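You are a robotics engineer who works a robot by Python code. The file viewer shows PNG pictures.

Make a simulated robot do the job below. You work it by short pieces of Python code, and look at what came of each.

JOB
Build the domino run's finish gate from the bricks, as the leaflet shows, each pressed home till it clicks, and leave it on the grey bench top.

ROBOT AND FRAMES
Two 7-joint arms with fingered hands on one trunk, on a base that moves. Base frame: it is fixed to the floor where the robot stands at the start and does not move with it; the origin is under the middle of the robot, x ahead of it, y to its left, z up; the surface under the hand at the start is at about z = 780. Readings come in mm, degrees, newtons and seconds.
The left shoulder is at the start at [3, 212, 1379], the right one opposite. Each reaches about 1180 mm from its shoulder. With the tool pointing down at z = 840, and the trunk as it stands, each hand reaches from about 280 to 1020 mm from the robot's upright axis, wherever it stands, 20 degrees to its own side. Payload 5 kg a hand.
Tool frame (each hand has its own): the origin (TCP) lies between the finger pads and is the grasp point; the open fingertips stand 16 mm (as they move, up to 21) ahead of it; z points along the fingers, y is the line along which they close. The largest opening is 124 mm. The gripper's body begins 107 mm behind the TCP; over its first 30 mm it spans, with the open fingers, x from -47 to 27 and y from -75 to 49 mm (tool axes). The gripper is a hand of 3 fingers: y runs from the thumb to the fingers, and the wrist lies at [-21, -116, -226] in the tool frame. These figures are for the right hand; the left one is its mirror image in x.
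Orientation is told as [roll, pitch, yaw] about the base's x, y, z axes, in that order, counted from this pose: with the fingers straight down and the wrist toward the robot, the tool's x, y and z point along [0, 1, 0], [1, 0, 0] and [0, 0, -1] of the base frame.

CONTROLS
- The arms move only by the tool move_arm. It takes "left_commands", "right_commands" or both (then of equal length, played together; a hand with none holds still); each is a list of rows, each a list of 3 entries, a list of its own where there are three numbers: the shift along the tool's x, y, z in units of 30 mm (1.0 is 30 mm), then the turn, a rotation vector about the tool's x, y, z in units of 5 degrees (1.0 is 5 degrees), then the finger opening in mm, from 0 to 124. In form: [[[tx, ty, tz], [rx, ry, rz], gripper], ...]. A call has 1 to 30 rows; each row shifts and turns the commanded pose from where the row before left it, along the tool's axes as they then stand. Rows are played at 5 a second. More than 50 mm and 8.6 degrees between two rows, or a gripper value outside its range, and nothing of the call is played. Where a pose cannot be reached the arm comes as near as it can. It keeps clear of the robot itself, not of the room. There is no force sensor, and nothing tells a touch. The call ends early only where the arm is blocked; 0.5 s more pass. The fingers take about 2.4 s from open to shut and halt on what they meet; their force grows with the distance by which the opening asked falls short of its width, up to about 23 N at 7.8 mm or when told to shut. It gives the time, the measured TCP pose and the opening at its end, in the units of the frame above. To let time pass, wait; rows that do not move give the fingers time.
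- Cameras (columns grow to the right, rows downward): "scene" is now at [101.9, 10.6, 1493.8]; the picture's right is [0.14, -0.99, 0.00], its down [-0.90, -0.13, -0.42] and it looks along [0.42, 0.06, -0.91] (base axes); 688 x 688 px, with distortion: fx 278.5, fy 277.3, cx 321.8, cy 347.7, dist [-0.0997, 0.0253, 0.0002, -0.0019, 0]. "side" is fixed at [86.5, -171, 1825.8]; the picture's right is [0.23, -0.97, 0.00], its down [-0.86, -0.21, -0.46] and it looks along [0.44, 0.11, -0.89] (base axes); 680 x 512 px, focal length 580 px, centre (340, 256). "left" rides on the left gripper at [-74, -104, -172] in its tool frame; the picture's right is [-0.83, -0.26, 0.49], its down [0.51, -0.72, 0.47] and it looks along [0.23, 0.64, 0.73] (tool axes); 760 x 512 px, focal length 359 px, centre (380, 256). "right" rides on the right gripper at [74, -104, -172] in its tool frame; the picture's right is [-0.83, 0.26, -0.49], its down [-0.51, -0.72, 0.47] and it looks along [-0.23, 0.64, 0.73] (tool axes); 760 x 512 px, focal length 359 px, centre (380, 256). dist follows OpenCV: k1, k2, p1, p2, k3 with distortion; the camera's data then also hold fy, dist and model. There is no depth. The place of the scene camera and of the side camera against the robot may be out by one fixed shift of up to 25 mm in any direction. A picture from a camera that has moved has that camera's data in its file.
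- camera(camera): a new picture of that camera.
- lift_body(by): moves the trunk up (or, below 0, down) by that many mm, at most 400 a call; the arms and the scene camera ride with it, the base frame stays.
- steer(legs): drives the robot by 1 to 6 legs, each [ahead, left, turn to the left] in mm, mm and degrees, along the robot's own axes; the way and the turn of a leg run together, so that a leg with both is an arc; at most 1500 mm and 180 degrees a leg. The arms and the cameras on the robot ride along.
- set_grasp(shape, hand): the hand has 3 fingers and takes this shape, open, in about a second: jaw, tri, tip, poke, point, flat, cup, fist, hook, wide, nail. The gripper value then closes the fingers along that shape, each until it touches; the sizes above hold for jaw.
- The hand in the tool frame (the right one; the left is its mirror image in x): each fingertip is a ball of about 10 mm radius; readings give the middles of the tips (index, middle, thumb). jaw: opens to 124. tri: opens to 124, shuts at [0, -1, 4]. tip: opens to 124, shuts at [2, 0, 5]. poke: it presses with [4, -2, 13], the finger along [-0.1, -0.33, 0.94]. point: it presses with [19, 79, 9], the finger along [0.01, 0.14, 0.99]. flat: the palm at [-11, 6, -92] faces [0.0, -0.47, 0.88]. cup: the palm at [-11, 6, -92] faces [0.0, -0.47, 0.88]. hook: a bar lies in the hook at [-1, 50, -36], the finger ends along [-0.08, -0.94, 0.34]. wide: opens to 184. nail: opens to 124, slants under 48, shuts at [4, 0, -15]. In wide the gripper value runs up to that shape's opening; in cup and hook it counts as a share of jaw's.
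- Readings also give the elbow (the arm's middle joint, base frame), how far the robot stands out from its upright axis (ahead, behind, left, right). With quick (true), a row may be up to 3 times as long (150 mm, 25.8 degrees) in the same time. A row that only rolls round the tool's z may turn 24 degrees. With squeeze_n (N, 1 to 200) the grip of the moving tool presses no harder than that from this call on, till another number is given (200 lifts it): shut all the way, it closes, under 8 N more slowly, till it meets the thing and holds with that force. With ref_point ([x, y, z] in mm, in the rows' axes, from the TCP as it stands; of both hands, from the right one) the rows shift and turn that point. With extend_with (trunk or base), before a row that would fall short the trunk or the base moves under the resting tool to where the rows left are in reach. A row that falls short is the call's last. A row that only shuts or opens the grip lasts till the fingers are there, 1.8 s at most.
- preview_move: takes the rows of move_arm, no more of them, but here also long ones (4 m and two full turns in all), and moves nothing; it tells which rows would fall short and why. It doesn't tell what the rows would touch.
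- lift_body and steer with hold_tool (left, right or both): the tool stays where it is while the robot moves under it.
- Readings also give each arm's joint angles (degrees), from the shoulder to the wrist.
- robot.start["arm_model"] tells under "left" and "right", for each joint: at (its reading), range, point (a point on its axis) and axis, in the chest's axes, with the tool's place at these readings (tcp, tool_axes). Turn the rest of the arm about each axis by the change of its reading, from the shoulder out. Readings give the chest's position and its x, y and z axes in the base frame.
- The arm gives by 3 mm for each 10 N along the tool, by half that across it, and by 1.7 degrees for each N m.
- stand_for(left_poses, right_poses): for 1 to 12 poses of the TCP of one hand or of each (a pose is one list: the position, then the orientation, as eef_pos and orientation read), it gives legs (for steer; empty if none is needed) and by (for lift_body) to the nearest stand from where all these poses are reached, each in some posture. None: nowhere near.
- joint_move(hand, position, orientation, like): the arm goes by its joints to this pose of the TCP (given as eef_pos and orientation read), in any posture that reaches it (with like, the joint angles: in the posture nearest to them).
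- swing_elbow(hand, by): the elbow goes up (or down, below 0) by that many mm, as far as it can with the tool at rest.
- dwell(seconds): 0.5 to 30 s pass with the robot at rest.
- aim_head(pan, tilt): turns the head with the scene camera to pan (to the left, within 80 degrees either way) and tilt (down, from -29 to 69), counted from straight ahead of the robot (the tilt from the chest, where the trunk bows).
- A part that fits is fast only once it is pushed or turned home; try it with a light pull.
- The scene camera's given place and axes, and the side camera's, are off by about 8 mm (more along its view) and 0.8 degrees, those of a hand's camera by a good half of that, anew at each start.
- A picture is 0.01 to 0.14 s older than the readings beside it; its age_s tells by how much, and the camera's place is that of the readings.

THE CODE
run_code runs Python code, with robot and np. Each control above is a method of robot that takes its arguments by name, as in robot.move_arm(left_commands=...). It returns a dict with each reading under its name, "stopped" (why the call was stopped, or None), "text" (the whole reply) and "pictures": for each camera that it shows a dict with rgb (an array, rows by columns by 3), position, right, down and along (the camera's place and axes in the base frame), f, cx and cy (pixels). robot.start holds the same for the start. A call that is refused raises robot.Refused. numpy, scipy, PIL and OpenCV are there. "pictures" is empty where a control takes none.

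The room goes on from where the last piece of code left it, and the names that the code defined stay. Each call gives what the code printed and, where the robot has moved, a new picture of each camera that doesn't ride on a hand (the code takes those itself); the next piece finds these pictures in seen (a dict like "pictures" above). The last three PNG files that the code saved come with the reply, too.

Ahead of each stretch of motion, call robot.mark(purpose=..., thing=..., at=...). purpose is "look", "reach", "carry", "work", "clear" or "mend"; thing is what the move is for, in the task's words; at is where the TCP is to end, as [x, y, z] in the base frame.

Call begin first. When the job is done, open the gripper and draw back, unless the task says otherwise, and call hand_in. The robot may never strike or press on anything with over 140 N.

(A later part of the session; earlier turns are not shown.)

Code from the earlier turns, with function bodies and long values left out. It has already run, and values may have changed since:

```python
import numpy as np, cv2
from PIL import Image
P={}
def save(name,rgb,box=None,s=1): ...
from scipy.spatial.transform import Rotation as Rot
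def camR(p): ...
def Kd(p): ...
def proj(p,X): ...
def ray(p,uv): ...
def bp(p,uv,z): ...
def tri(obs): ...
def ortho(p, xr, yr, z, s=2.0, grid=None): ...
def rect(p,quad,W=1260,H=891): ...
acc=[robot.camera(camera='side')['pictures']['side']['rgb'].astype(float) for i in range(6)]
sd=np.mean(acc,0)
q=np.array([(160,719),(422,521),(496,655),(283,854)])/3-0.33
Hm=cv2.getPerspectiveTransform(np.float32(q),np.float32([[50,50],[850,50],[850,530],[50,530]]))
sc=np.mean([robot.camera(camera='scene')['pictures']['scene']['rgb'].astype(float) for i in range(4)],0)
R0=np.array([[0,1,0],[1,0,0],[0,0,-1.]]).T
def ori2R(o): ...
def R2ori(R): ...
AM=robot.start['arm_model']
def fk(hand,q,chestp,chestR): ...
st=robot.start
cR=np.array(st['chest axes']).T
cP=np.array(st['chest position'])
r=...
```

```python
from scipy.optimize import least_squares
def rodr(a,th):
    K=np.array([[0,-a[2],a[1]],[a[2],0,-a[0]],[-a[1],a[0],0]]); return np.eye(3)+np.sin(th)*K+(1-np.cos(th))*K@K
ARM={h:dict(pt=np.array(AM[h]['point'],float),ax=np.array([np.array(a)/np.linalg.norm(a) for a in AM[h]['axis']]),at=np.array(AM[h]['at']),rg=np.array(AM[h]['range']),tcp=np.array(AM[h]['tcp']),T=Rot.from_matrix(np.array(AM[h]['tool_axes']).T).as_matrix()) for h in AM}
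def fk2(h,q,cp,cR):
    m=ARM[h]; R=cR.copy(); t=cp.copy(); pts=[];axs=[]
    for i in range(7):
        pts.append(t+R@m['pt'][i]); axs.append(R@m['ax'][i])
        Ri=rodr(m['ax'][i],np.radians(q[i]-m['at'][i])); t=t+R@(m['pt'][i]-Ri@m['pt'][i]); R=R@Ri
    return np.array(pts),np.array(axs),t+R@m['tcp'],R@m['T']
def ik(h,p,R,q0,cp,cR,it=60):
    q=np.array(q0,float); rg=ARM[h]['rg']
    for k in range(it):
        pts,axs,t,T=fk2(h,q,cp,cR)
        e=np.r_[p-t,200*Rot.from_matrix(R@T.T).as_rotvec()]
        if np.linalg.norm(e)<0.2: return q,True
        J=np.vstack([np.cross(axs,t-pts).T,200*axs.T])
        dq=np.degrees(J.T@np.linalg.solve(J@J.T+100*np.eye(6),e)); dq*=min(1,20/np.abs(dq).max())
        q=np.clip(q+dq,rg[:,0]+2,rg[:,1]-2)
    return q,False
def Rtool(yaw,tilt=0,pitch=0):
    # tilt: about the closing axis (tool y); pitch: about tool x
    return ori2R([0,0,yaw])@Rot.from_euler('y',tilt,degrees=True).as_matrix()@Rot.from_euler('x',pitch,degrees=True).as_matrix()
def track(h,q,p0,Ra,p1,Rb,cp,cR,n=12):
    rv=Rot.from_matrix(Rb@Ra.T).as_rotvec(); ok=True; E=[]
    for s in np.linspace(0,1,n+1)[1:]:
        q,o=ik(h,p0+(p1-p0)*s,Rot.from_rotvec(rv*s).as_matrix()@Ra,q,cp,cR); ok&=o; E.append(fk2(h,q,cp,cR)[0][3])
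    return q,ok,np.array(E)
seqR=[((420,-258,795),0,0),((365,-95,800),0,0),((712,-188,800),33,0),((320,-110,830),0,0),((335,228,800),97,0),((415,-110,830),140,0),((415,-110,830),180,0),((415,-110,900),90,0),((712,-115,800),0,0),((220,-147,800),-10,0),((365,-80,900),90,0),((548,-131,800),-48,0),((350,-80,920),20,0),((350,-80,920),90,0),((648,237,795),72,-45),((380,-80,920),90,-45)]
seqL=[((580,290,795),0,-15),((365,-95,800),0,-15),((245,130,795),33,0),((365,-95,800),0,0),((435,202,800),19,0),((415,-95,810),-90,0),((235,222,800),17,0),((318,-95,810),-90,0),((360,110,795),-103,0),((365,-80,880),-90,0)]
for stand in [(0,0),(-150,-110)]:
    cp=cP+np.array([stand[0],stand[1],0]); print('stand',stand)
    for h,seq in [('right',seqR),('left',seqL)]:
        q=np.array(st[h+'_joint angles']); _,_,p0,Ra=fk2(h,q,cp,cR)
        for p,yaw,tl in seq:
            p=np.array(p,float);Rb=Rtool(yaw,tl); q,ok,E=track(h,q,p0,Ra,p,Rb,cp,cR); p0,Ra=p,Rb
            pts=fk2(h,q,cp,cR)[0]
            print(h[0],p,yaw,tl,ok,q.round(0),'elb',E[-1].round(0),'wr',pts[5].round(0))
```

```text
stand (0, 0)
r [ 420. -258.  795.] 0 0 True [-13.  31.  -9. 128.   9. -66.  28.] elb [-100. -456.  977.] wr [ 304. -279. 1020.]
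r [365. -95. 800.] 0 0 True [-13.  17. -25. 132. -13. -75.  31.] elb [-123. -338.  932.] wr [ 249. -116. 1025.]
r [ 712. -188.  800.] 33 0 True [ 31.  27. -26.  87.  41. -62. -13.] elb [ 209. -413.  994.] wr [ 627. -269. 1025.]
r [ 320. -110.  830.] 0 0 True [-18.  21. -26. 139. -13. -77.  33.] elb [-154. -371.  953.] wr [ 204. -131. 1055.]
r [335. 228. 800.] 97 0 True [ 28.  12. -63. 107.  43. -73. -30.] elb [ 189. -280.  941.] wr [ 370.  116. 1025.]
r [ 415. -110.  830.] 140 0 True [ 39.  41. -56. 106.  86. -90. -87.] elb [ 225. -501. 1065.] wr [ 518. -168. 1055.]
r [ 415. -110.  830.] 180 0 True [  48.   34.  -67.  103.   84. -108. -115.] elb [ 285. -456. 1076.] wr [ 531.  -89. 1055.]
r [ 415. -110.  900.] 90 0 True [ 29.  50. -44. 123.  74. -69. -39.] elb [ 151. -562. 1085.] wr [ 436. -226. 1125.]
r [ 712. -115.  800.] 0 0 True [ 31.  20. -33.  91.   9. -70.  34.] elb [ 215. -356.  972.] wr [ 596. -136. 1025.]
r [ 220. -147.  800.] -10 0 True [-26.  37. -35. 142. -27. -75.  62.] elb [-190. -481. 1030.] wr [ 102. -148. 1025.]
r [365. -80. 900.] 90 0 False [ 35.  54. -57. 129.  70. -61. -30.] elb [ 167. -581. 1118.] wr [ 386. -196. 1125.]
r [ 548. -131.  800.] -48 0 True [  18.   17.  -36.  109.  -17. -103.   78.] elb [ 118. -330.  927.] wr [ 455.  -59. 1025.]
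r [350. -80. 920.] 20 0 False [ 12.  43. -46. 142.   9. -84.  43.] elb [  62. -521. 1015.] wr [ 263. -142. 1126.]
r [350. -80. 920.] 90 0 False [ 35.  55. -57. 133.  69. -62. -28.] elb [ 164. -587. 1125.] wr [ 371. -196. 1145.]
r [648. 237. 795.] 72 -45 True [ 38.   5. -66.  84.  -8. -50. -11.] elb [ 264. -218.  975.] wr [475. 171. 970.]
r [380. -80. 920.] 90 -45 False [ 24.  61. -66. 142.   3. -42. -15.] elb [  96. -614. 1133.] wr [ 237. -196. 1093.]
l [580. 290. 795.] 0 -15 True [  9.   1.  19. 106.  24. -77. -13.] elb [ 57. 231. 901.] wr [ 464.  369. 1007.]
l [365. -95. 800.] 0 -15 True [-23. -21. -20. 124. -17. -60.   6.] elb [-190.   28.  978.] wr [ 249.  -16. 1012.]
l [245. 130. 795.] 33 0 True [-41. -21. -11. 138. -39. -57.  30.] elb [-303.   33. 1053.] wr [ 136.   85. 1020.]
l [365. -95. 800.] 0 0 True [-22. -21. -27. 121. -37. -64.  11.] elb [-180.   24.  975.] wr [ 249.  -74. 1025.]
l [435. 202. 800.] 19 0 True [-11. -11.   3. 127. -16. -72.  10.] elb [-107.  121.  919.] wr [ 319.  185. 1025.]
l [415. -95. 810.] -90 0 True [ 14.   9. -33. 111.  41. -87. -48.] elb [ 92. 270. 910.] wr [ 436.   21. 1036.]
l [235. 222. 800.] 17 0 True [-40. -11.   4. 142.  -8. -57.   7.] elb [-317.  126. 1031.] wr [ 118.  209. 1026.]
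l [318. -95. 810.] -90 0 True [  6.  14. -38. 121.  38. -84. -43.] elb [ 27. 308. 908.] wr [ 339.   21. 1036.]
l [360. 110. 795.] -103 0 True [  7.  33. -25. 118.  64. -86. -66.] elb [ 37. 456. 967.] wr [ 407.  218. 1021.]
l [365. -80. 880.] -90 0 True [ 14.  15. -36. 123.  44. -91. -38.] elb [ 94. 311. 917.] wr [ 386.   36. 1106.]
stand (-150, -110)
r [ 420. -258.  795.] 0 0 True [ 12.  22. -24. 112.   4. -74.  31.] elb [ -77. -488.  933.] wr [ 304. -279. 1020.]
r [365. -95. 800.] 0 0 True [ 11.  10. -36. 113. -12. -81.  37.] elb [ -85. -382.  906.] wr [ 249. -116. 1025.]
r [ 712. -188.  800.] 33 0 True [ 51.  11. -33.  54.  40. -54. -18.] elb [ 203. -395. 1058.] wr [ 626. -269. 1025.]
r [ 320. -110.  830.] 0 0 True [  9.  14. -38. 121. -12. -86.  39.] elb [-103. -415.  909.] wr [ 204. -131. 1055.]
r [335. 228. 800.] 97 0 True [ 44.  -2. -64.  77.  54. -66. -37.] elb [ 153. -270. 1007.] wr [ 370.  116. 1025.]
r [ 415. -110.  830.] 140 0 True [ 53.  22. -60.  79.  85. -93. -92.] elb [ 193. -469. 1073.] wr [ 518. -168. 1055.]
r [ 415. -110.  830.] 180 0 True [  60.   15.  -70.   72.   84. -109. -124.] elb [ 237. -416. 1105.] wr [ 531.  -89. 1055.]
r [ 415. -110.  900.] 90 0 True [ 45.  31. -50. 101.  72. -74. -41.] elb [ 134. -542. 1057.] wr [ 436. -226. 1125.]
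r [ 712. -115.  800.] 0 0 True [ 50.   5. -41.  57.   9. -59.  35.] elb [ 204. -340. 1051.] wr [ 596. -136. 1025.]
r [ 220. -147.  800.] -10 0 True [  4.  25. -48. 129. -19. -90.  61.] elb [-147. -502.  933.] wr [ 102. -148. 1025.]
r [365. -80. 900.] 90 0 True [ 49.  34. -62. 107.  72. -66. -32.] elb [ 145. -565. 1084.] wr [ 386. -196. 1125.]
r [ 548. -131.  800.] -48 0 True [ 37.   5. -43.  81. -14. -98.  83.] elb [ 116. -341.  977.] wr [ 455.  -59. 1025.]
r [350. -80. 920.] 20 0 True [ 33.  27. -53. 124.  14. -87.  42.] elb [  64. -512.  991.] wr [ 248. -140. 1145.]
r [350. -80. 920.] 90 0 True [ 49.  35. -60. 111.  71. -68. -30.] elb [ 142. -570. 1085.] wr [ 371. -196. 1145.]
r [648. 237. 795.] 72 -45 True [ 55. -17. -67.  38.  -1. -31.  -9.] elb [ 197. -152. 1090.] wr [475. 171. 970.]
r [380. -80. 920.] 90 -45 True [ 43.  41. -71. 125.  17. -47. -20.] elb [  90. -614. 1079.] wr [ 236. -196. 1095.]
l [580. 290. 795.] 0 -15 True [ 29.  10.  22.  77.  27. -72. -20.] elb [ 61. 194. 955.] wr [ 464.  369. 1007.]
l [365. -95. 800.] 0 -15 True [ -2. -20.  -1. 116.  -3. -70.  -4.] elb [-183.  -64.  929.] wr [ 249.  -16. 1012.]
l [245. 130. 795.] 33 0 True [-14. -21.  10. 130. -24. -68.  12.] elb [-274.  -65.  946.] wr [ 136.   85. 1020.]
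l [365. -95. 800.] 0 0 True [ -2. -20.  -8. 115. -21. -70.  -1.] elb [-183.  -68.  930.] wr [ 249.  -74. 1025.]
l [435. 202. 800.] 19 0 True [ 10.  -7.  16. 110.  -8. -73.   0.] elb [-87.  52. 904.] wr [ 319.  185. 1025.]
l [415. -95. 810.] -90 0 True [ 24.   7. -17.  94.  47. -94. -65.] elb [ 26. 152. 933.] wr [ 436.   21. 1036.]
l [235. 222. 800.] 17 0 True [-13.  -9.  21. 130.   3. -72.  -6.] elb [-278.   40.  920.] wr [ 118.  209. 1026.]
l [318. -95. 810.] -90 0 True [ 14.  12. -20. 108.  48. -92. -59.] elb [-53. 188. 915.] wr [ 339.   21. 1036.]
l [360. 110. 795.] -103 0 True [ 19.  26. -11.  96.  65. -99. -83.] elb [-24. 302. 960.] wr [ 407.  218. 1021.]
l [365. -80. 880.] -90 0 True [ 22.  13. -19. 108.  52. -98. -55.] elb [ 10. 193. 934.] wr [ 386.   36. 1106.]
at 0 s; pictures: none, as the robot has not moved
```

```python
robot.mark(purpose='reach',thing='the bricks: step to a stand from which all are in reach',at=[629,-403,1074])
r=robot.steer(legs=[[-130,-110,0]],hold_tool='left')
print(r['text'])
```

```text
time_s: 3.9
left_eef_pos: [787.9, 212.2, 1073.1]
left_orientation: [0.0, 0.0, 0.0]
left_width: 123.6
left_shape: jaw
left_fingertips: [[-9.1, 70.7, 4.7], [15.9, 71.0, 4.8], [-0.1, -72.6, 2.8]]
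left_joint angles: [59.5, 7.6, 5.4, 65.0, 5.9, -81.6, -8.1]
left_elbow: [274.7, 171.5, 1120.9]
right_eef_pos: [628.1, -402.2, 1073.9]
right_orientation: [-0.1, 0.1, 0.0]
right_width: 123.5
right_shape: jaw
right_fingertips: [[9.5, 71.7, 4.3], [-16.3, 72.0, 4.6], [0.4, -72.0, 1.8]]
right_joint angles: [43.8, 27.7, -14.3, 98.9, 26.8, -91.4, 16.7]
right_elbow: [157.6, -532.8, 1059.2]
trunk travel left (down, up): [-563.0, 0.0]
robot x, y, heading: [-129.9, -109.0, -0.0]
stands out: [1013.0, 260.0, 406.0, 514.0]
chest position: [-146.8, -110.4, 1380.9]
chest axes: [[0.9932, 0.0, -0.1165], [0.0001, 1.0, 0.0007], [0.1165, -0.0007, 0.9932]]
head pan, tilt: [8.0, 65.0]
at 4 s; pictures: scene, side
```

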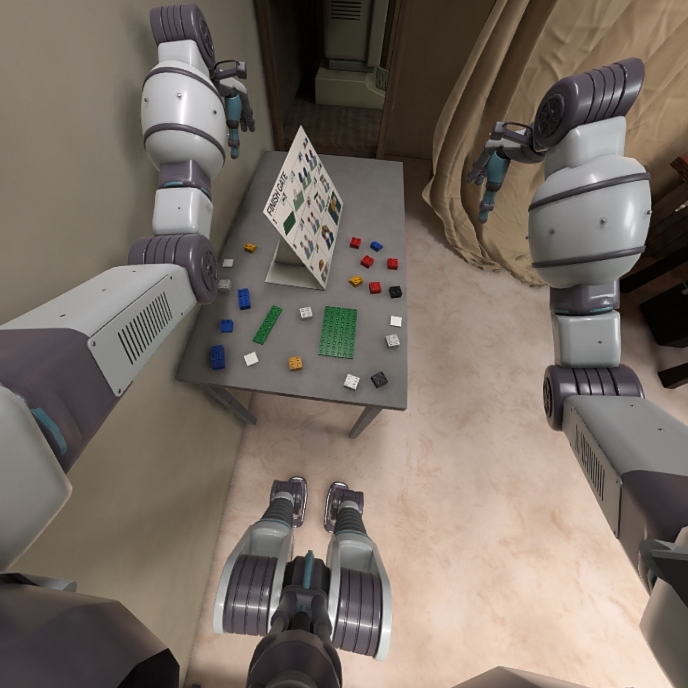

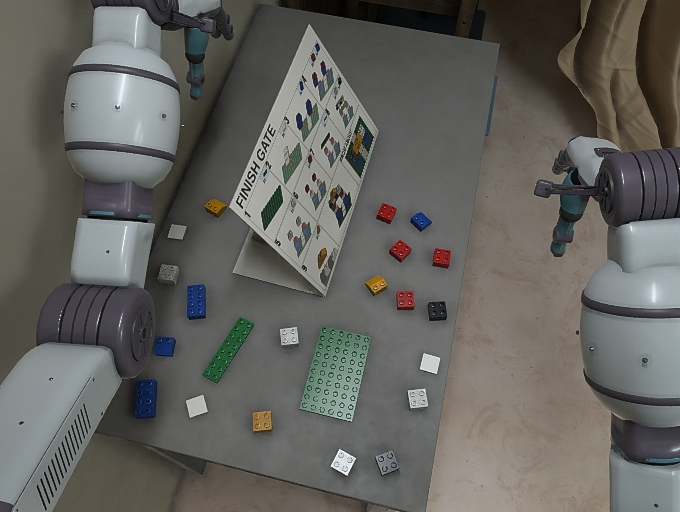

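```python
import pickle
LAST=r
def pose(h,r=None):
    r=r or LAST
    return np.array(r[h+'_eef_pos'],float),ori2R(r[h+'_orientation'])
CMD={h:list(pose(h)) for h in ['left','right']}
WID={'left':124.,'right':124.}
LOG=[]
def plan(h,wps,v=40.,w=7.0,blend=40.,nmin=1,n=None,ease=True):
    """wps: list of (pos,R,width or None). Returns list of (pos,R,width), one per row, corners rounded, eased."""
    p0,Ra=CMD[h]; pts=[(np.array(p0),Ra,WID[h])]
    for p,R,g in wps: pts.append((np.array(p,float),pts[-1][1] if R is None else R,pts[-1][2] if g is None else g))
    D=[];ends=[0]
    for a,b in zip(pts[:-1],pts[1:]):
        rv=Rot.from_matrix(b[1]@a[1].T).as_rotvec()
        L=max(np.linalg.norm(b[0]-a[0])/v,np.degrees(np.linalg.norm(rv))/w,abs(b[2]-a[2])/14.,1e-3)
        D.append((a,b,rv,L)); ends.append(ends[-1]+L)
    T=ends[-1]
    # each leg's progress is smoothed at the inner corners
    bl=[0]+[min(blend/v,0.5*D[i][3],0.5*D[i+1][3]) for i in range(len(D)-1)]+[0]
    def ramp(x,b):
        if b<1e-6: return max(x,0)
        return 0 if x<-b else (x if x>b else (x+b)**2/(4*b))
    def at(t):
        p=pts[0][0].copy();R=pts[0][1].copy();g=pts[0][2]
        for i,(a,b,rv,L) in enumerate(D):
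            s=(ramp(t-ends[i],bl[i])-ramp(t-ends[i+1],bl[i+1]))/L
            p+=s*(b[0]-a[0]); R=Rot.from_rotvec(rv*s).as_matrix()@R; g+=s*(b[2]-a[2])
        return p,R,g
    N=n or max(nmin,int(np.ceil(T+(1.5 if ease and T>1 else 0))))
    wts=np.ones(N)
    if ease and N>=3:
        wts[0]=0.5; wts[-1]=0.35
        if N>=5: wts[-2]=0.75; wts[1]=0.9
    ts=np.cumsum(wts)/wts.sum()*T
    return [at(t) for t in ts]
def torows(h,seq):
    p,R=CMD[h]; rows=[]
    for q,Q,g in seq:
        rows.append([(R.T@(q-p)/30).tolist(),(np.degrees(Rot.from_matrix(R.T@Q).as_rotvec())/5).tolist(),float(np.clip(g,0,124))]); p,R=q,Q
    return rows
def show(r,hs=('right',)):
    for h in hs:
        p,R=pose(h,r); e=p-CMD[h][0]
        print(f"t={r['time_s']} {h} pos {p} ori {r[h+'_orientation']} w {r[h+'_width']} err {e.round(1)} rerr {np.degrees(Rot.from_matrix(R@CMD[h][1].T).as_rotvec()).round(2)} tips {r[h+'_fingertips']} elb {r[h+'_elbow']} q {r[h+'_joint angles']} stopped {r['stopped']}")
def play(quiet=False,**kw):
    global LAST
    seqs={h:kw.pop(h) for h in ['left','right'] if h in kw}
    N=max(len(s) for s in seqs.values())
    for h in seqs: seqs[h]=seqs[h]+[seqs[h][-1]]*(N-len(seqs[h]))
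    for i in range(0,N,30):
        a={h+'_commands':torows(h,s[i:i+30]) for h,s in seqs.items()}
        r=robot.move_arm(**a,**kw); LAST=r
        for h,s in seqs.items():
            e=s[i:i+30][-1]; CMD[h]=[e[0].copy(),e[1].copy()]; WID[h]=e[2]
        LOG.append((r['time_s'],{h:(CMD[h][0].copy(),CMD[h][1].copy(),WID[h]) for h in seqs},{k:v for k,v in r.items() if k!='pictures'}))
        if r['stopped']: print('STOPPED',r['stopped'],r['text']); show(r,list(seqs)); raise RuntimeError('stopped')
    if not quiet: show(r,list(seqs))
    return r
def go(h,wps,squeeze_n=None,quiet=False,**kw):
    a={h:plan(h,wps,**kw)}
    if squeeze_n: a['squeeze_n']=squeeze_n
    return play(quiet=quiet,**a)
def pv(h,wps,**kw):
    s=plan(h,wps,**kw); print(len(s),'rows',robot.preview_move(**{h+'_commands':torows(h,s[:30])})['text'])
OBS=[]
def snap(h,n=3,tag=''):
    rs=[robot.camera(camera=h) for i in range(n)]
    p=dict(rs[-1]['pictures'][h]); p['rgb']=np.mean([x['pictures'][h]['rgb'].astype(np.float32) for x in rs],0).round().astype(np.uint8)
    rr=rs[-1] if h+'_eef_pos' in rs[-1] else LAST
    p['hand']=h; p['tag']=tag; p['tcp'],p['Rt']=pose(h,rr); p['cmd']=(CMD[h][0].copy(),CMD[h][1].copy()); p['tips']=np.array(rr[h+'_fingertips']); p['w']=rr[h+'_width']; p['q']=rr[h+'_joint angles']; p['id']=len(OBS)
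    OBS.append(p)
    print('obs',p['id'],tag,'cam in tool',(p['Rt'].T@(p['position']-p['tcp'])).round(1),(p['Rt'].T@p['along']).round(4),(p['Rt'].T@p['right']).round(4))
    return p
o=snap('right'); print(robot.camera(camera='right')['text'])
robot.mark(purpose='reach',thing='white tile',at=[420,-258,790])
LAST=robot.set_grasp(shape='nail',hand='right'); show(LAST)
o=snap('right')
save('a.png',o['rgb'],s=1.5)
```

```text
obs 0  cam in tool [  71.7 -102.8 -171.5] [-0.2305  0.6422  0.731 ] [-0.8312  0.2606 -0.4911]
taken
t=4.8 right pos [ 629.6 -402.6 1072.3] ori [-0.1, 0.1, 0.0] w 116.4 err [ 1.5 -0.4 -1.6] rerr [0. 0. 0.] tips [[-0.3, 71.4, 3.2], [-12.9, -4.6, -54.9], [0.4, -72.0, 1.8]] elb [157.6, -532.8, 1059.2] q [43.8, 27.7, -14.3, 98.9, 26.8, -91.4, 16.7] stopped None
obs 1  cam in tool [  73.4 -102.8 -173.9] [-0.2301  0.6422  0.7312] [-0.8315  0.2606 -0.4907]
at 5 s; pictures: scene, side, a.png
```

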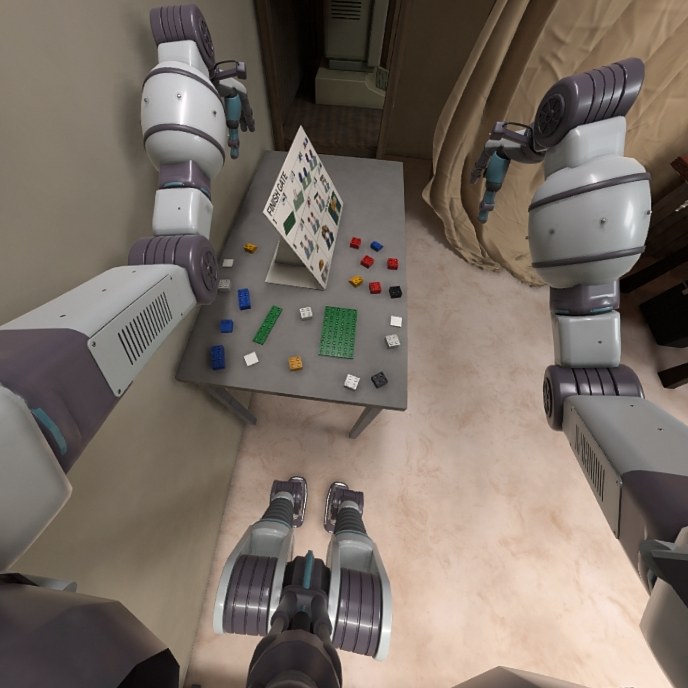

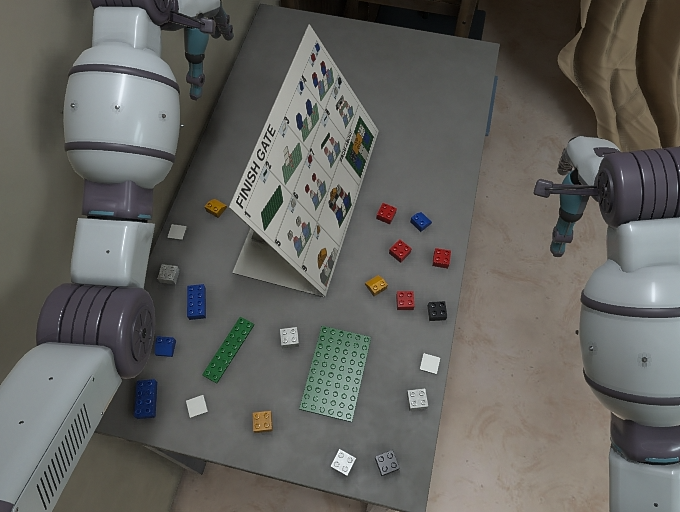

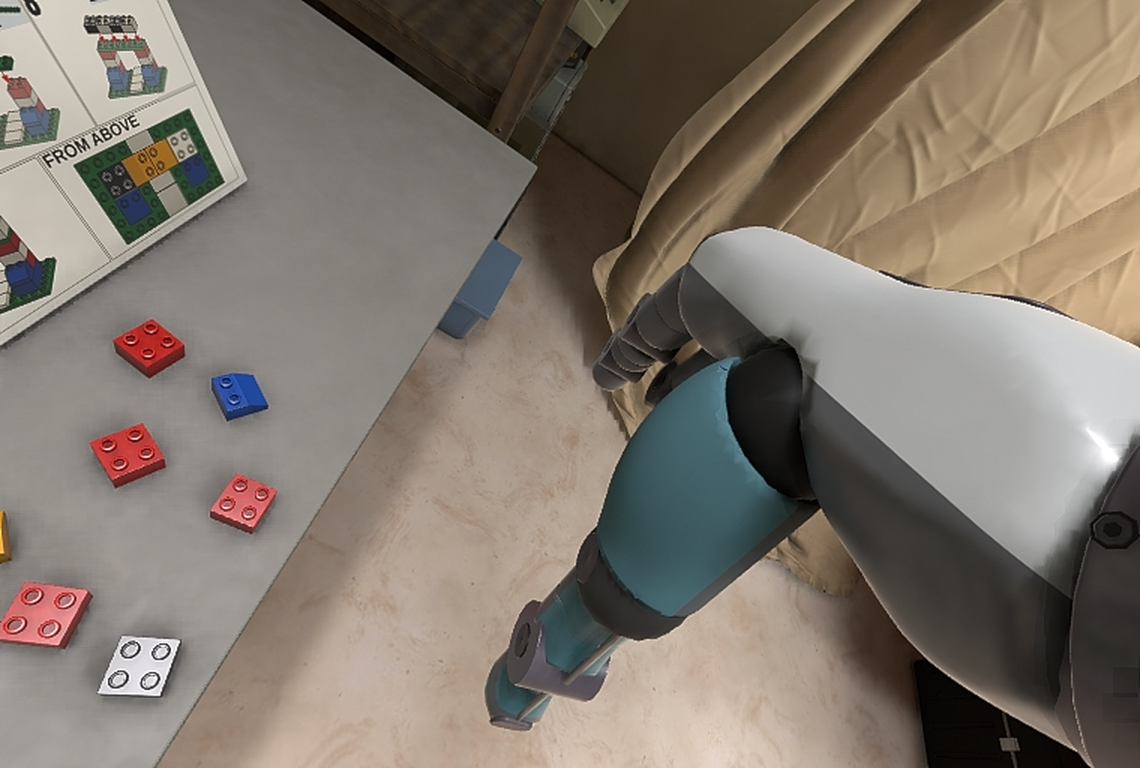

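```python
print(OBS[0]['position'],OBS[1]['position'])
CMD['right']=[np.array([628.8,-402.3,1073.2]),Rtool(0)]
robot.mark(purpose='reach',thing='white tile',at=[420,-258,870])
go('right',[((430,-265,985),Rtool(0),46)],v=42)
o=snap('right',tag='way to tile C')
save('a.png',o['rgb'],s=1.5)
```

```text
[ 525.6 -330.2 1245.5] [ 527.1 -328.9 1246.3]
t=7.1 right pos [ 431.9 -264.7  984.4] ori [-0.1, 0.0, 0.0] w 48.2 err [ 1.9  0.3 -0.6] rerr [-0.1  0.   0. ] tips [[3.2, 33.0, -14.7], [-12.7, -3.7, -56.3], [2.7, -34.0, -16.5]] elb [20.1, -510.6, 964.7] q [22.1, 24.8, -21.4, 127.3, 13.3, -97.1, 31.5] stopped None
obs 2 way to tile C cam in tool [  73.9 -103.5 -171.8] [-0.2323  0.641   0.7316] [-0.8309  0.2601 -0.4918]
at 7 s; pictures: scene, side, a.png
```

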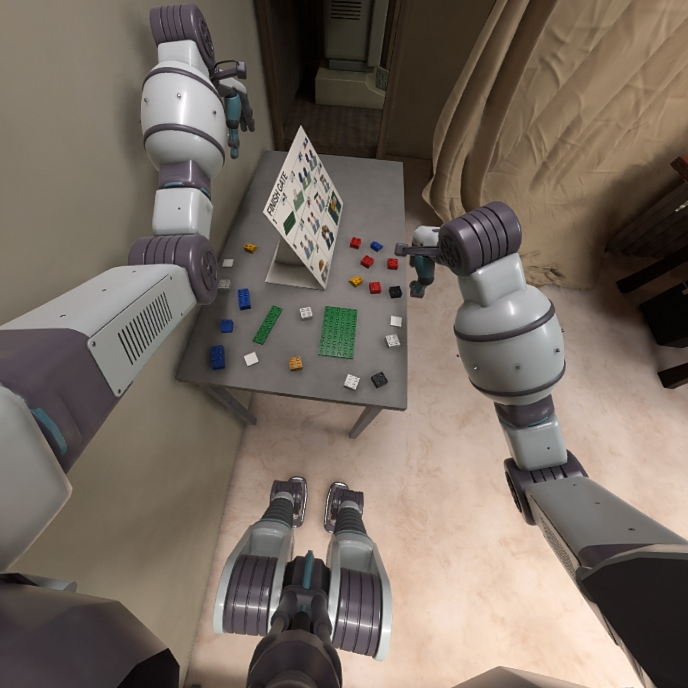

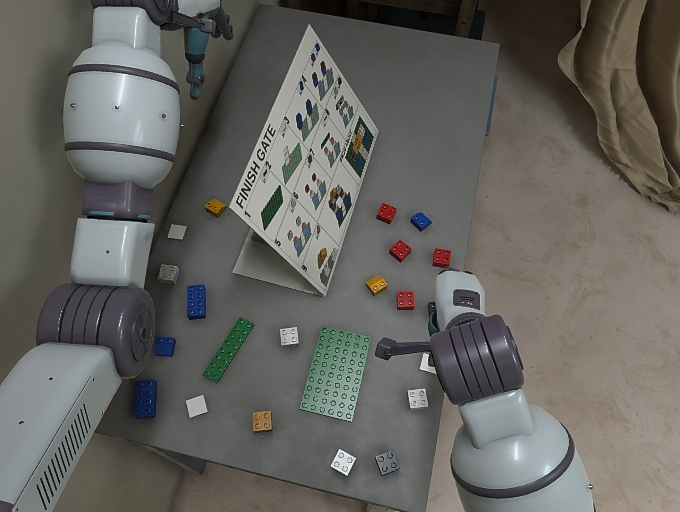

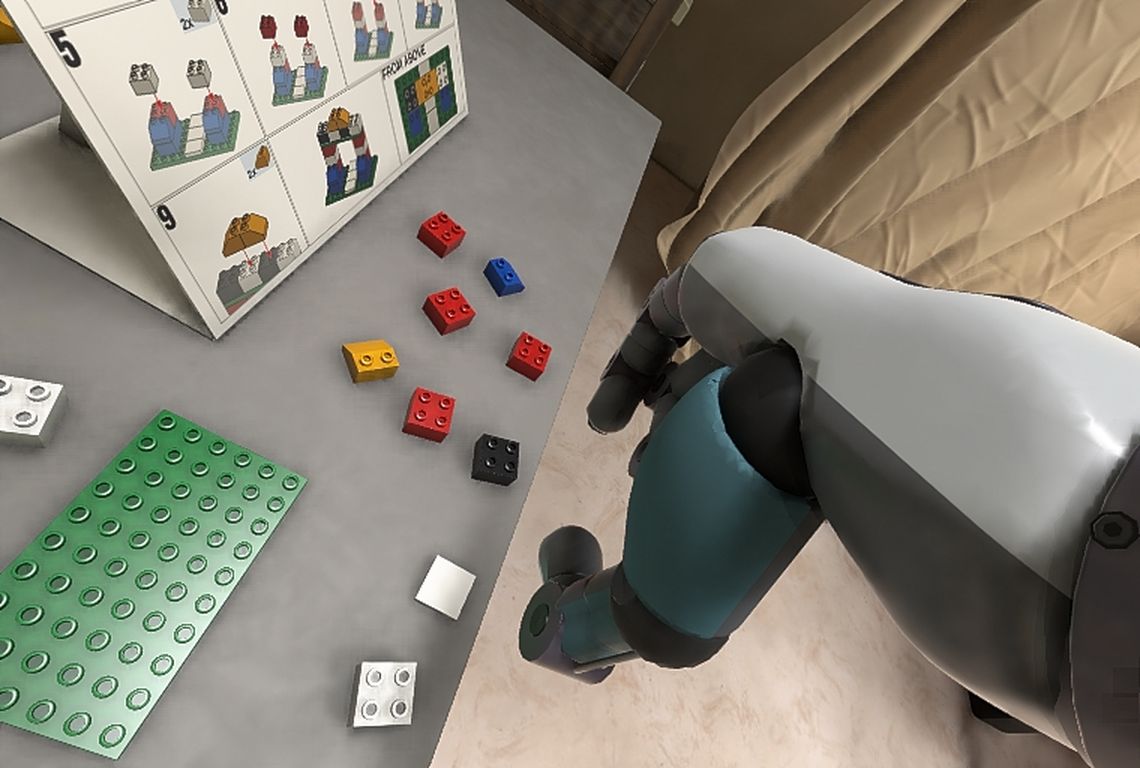

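```python
save('a.png',o['rgb'],(0,230,220,512),4.5)
save('b.png',o['rgb'],(210,200,420,500),4.5)
save('c.png',o['rgb'],(20,0,320,230),4.5)
```

```text
at 7 s; pictures: a.png, b.png, c.png
```

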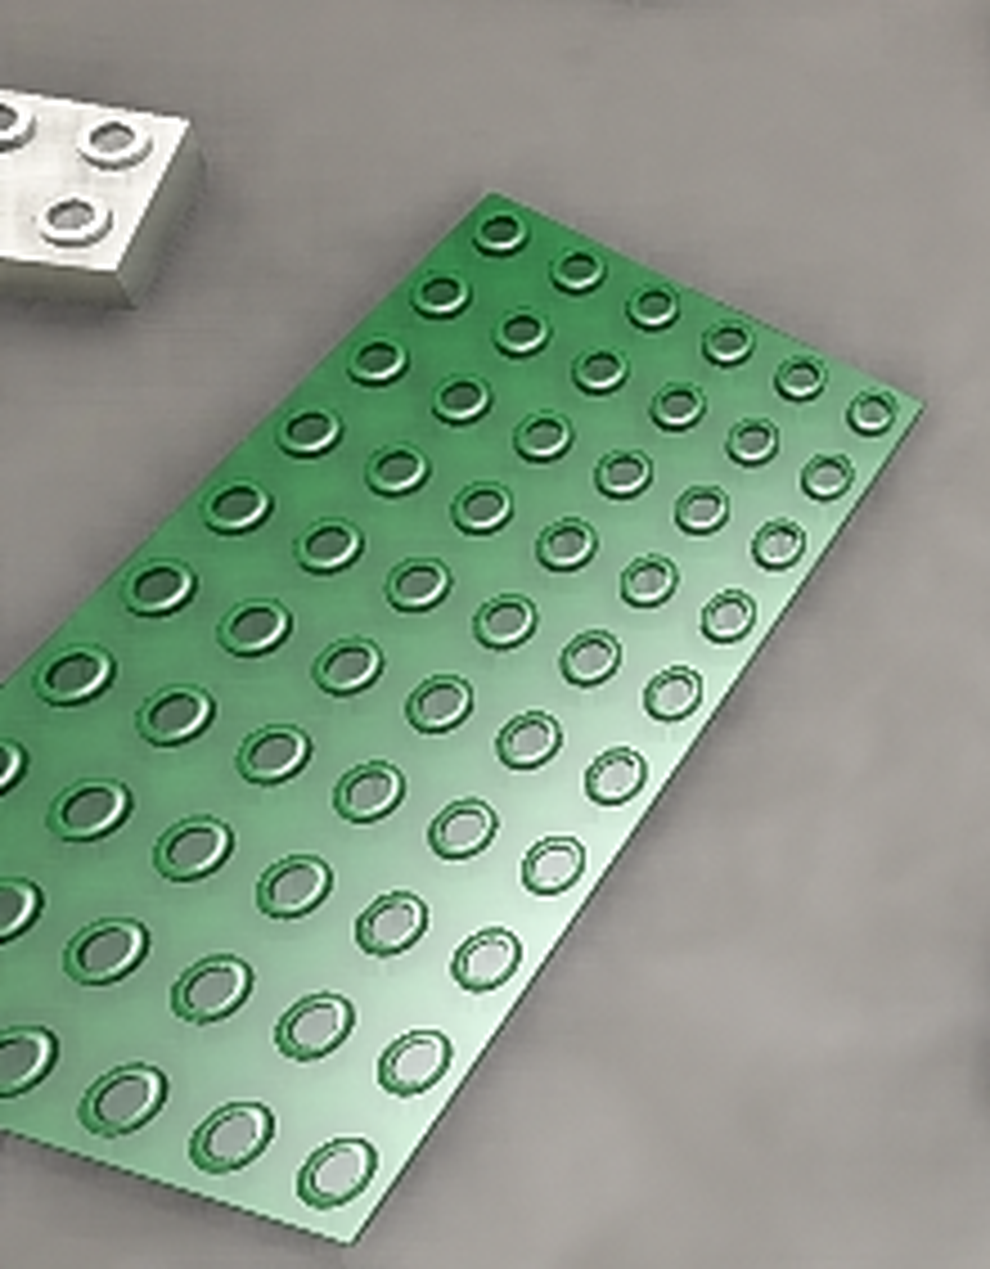

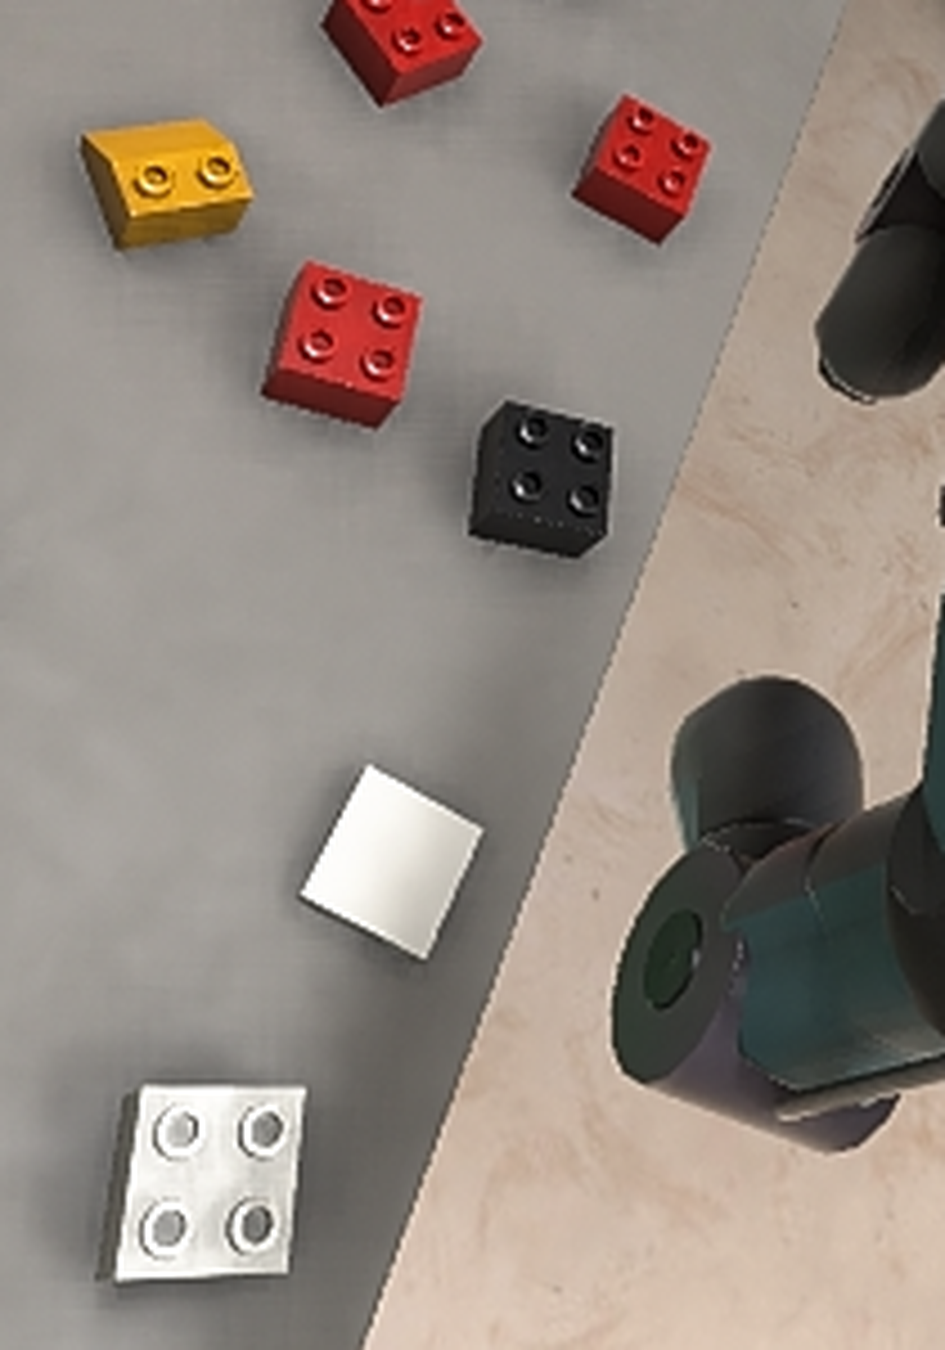

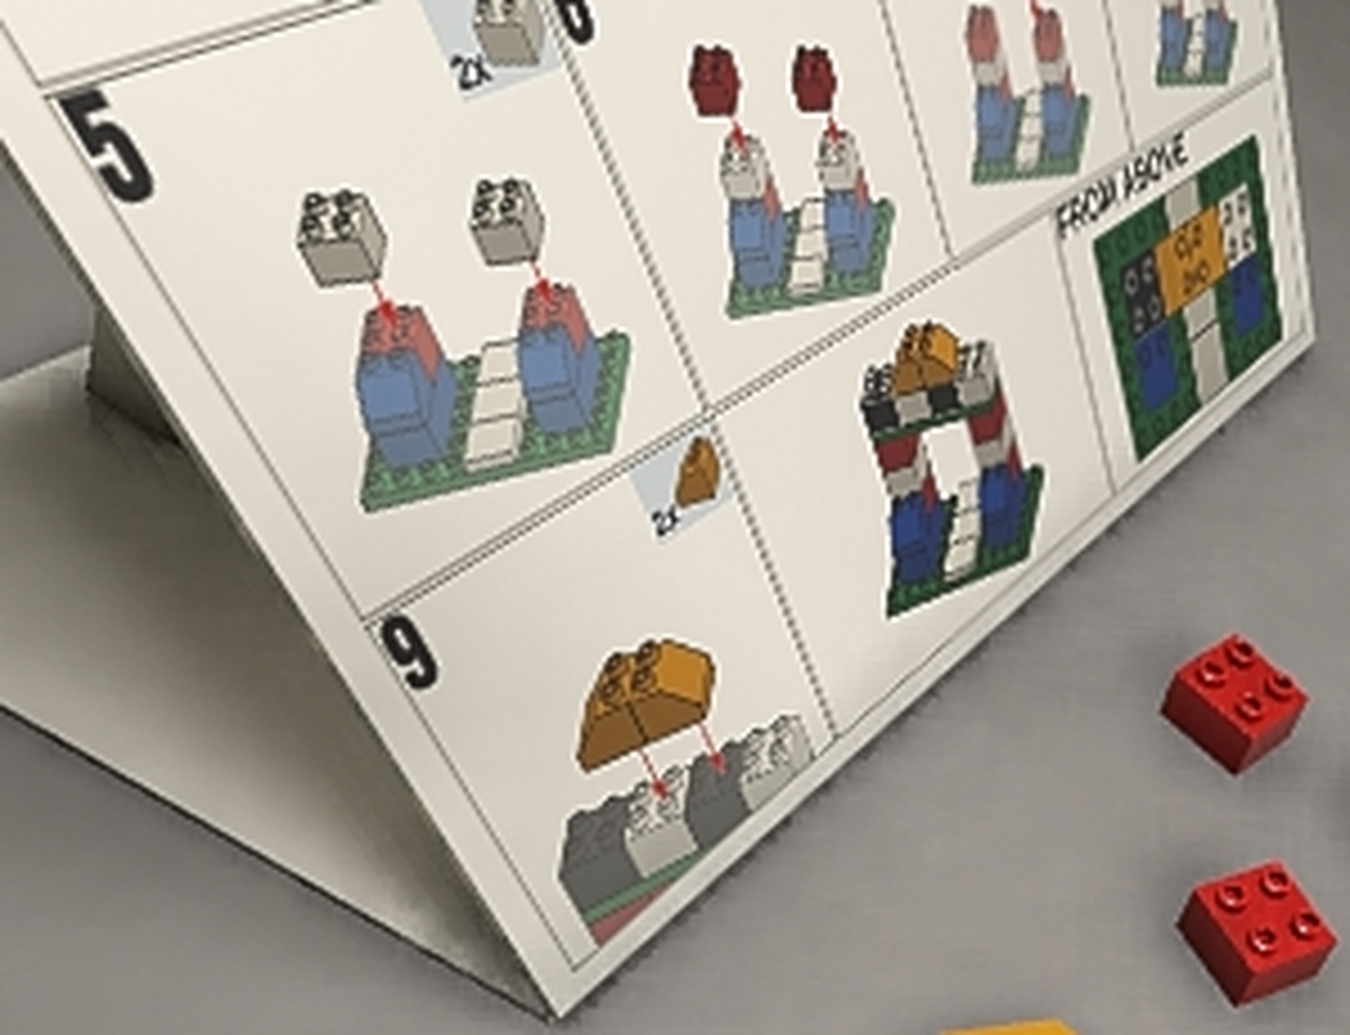

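```python
from scipy import ndimage as ndi
PITCH=16.0
def Rz(a): return Rot.from_euler('z',a,degrees=True).as_matrix()
def grid(nu,nv): 
    return np.array([[(i-(nu-1)/2)*PITCH,(j-(nv-1)/2)*PITCH,0] for i in range(nu) for j in range(nv)])
G=grid(10,6)
def camfrom(p,pos,Rc):
    q=dict(p); q['position']=np.array(pos); q['right'],q['down'],q['along']=Rc; return q
def sample(img,uv):
    uv=np.asarray(uv,np.float32); sh=uv.shape[:-1]; uv=uv.reshape(-1,2)
    if img.ndim==2: return ndi.map_coordinates(img,[uv[:,1],uv[:,0]],order=1,mode='nearest').reshape(sh)
    return np.stack([ndi.map_coordinates(img[...,c],[uv[:,1],uv[:,0]],order=1,mode='nearest') for c in range(img.shape[2])],-1).reshape(sh+(img.shape[2],))
def chroma(p):
    im=(p['rgb'].astype(float)/255)**2.2
    return im[...,1]-0.5*(im[...,0]+im[...,2])
def discs(p,X,Rw=np.eye(3),it=4,rad=4.0):
    """centres of the non-green discs near the 3D points X (as seen by camera p)"""
    ch=chroma(p); g=np.arange(-rad,rad+.01,0.25); A,B=np.meshgrid(g,g); m=A*A+B*B<rad*rad; off=np.c_[A[m],B[m],0*A[m]]@Rw.T; rr=np.linalg.norm(off,axis=1)
    out=[]
    for x in X:
        x=x.copy(); u0=proj(p,x)
        if not(8<u0[0]<752 and 8<u0[1]<504): out.append([np.nan,np.nan,0]); continue
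        for k in range(it):
            c=sample(ch,proj(p,x+off)); hi=np.percentile(c,70); lo=np.percentile(c,8)
            w=np.clip((0.65*hi+0.35*lo-c)/max(0.45*(hi-lo),1e-6),0,1)
            x=x+(w@off)/max(w.sum(),1e-6)
        c=sample(ch,proj(p,x+off))
        qual=(np.median(c[rr>3.2])-np.median(c[rr<1.8]))
        ins=w[rr<2].mean()-w[rr>3.4].mean()
        out.append([*proj(p,x),qual if ins>0.75 else 0])
    return np.array(out)
def pnp(p,Xo,uv,R_init=None):
    K,d=Kd(p)
    ok,rv,tv=cv2.solvePnP(Xo.astype(float),uv.astype(float),K,d,flags=cv2.SOLVEPNP_IPPE)
    rv,tv=cv2.solvePnPRefineLM(Xo.astype(float),uv.astype(float),K,d,rv,tv)
    Rm=cv2.Rodrigues(rv)[0]; res=cv2.projectPoints(Xo,rv,tv,K,d)[0][:,0]-uv
    return Rm,tv[:,0],res
o=OBS[2]
ix=lambda i,j:i*6+j
uv=np.array([(499,232),(872,413),(336,1171),(121,1098),(76,675)])/4.5+[0,230]-0.39
Rm,tv,res=pnp(o,G[[ix(9,5),ix(9,0),ix(0,0),ix(0,2),ix(3,5)]],uv); print(res.round(2))
for k in range(2):
    c=camfrom(o,-Rm.T@tv,Rm); D=discs(c,G); m=D[:,2]>0.01
    Rm,tv,res=pnp(o,G[m],D[m,:2]); print(m.sum(),res.std(0))
Rw=camR(o).T@Rm; tw=o['position']+camR(o).T@tv
print(tw,Rot.from_matrix(Rw).as_euler('xyz',degrees=True))
c=camfrom(o,-Rm.T@tv,Rm)
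save('a.png',ortho(c,(-90,90),(-60,60),0,6))
def pt(cam,uvs,z): return bp(cam,np.array(uvs,float),z)
for z in [0,-2,-3.4,-4.5]: print(z,pt(c,np.array([(492,192),(924,402),(352,1247)])/4.5+[0,230]-0.39,z).round(1).tolist())
for z in [-4.5,-2,0,2,4]: 
    q=pt(c,np.array([(370,764),(484,829),(425,960),(300,893)])/4.5+[210,200]-0.39,z); print('tile',z,np.linalg.norm(q-np.roll(q,1,0),axis=1).round(1),(Rw@q.mean(0)+tw).round(1))
```

```text
[[ 0.22  0.15]
 [-0.09 -0.14]
 [-0.22  0.06]
 [ 0.4   0.03]
 [-0.31 -0.11]]
49 [0.21008846 0.22178084]
49 [0.21435248 0.22192165]
[ 387.28397491 -113.85584784  783.19556017] [0.16427919 0.53058104 0.20100417]
0 [[77.9, 46.1, 0.0], [78.3, -47.6, 0.0], [-79.9, -48.2, 0.0]]
-2 [[78.7, 46.7, -2.0], [79.0, -47.5, -2.0], [-80.0, -48.0, -2.0]]
-3.4 [[79.2, 47.2, -3.4], [79.5, -47.4, -3.4], [-80.1, -47.9, -3.4]]
-4.5 [[79.6, 47.6, -4.5], [80.0, -47.3, -4.5], [-80.1, -47.9, -4.5]]
tile -4.5 [32.1 31.6 31.9 32.3] [ 443.3 -276.9  777.7]
tile -2 [31.9 31.4 31.7 32.1] [ 442.6 -276.3  780.2]
tile 0 [31.8 31.2 31.5 31.9] [ 441.9 -275.9  782.2]
tile 2 [31.6 31.  31.3 31.7] [ 441.3 -275.4  784.2]
tile 4 [31.4 30.9 31.2 31.5] [ 440.7 -274.9  786.2]
at 7 s; pictures: a.png
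```

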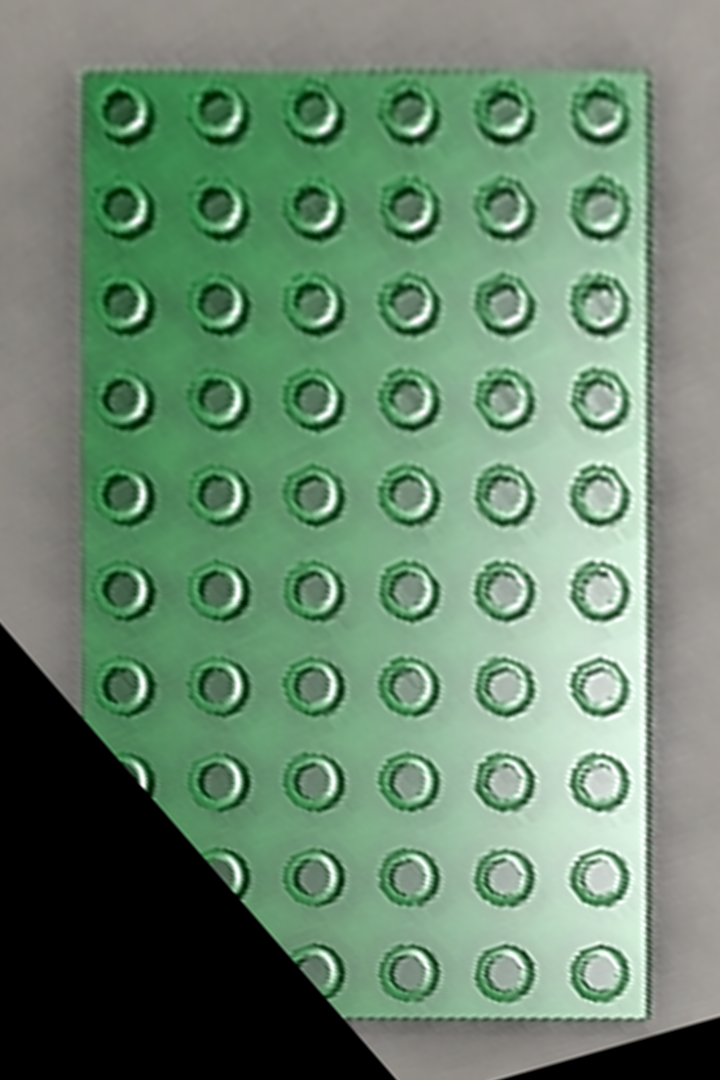

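```python
robot.mark(purpose='reach',thing='white tile',at=[440,-274,835])
wps=[((440,-274,835),Rtool(88),46)]
pv('right',wps)
go('right',wps)
o=snap('right',tag='hover tile C')
im=o['rgb'].copy()
def overlay(p,polys=(),pts=(),box=None,s=3,name='a.png',gamma=1.0):
    im=Image.fromarray((255*(p['rgb']/255.)**gamma).astype(np.uint8)); box=box or (0,0,im.width,im.height)
    im=np.array(im.crop(box).resize((int((box[2]-box[0])*s),int((box[3]-box[1])*s)),Image.BICUBIC))
    f=lambda u:((np.asarray(u)-box[:2]+0.5)*s-0.5)
    for q in polys: cv2.polylines(im,[np.round(f(q)*16).astype(np.int32)],False,(255,0,255),1,cv2.LINE_AA,4)
    for q in pts:
        if np.all(np.isfinite(q)): cv2.circle(im,tuple(int(v) for v in np.round(f(q)*16)),24,(0,255,255),-1,cv2.LINE_AA,4)
    Image.fromarray(im).save(name)
def ball(p,c,r=10):
    d=c-p['position']; L=np.linalg.norm(d); d/=L; a=np.cross(d,[0,0,1.]); a/=np.linalg.norm(a); b=np.cross(d,a); t=np.linspace(0,2*np.pi,40)
    return proj(p,c+r*(np.outer(np.cos(t),a)+np.outer(np.sin(t),b)))
overlay(o,[ball(o,o['tcp']+o['Rt']@t) for t in o['tips']],box=(250,200,550,480),s=4,name='b.png',gamma=0.6)
save('a.png',o['rgb'],s=1.5)
```

```text
15 rows every row is in reach
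right fingertips at the last pose, as now bent (base frame): [[439.0, -241.0, 851.0], [454.0, -278.0, 893.0], [437.0, -308.0, 852.0]]
t=10.5 right pos [ 440.7 -273.5  834.9] ori [-0.1, -0.2, 88.1] w 48.3 err [ 0.7  0.5 -0.1] rerr [ 0.2  -0.11  0.1 ] tips [[3.2, 33.0, -14.7], [-12.7, -3.7, -56.3], [2.7, -34.0, -16.5]] elb [66.0, -589.7, 1029.9] q [31.0, 36.6, -32.8, 95.9, 75.0, -77.6, -59.7] stopped None
obs 3 hover tile C cam in tool [  70.3 -104.7 -173. ] [-0.2322  0.6417  0.731 ] [-0.8304  0.2606 -0.4924]
at 10 s; pictures: scene, side, b.png, a.png
```

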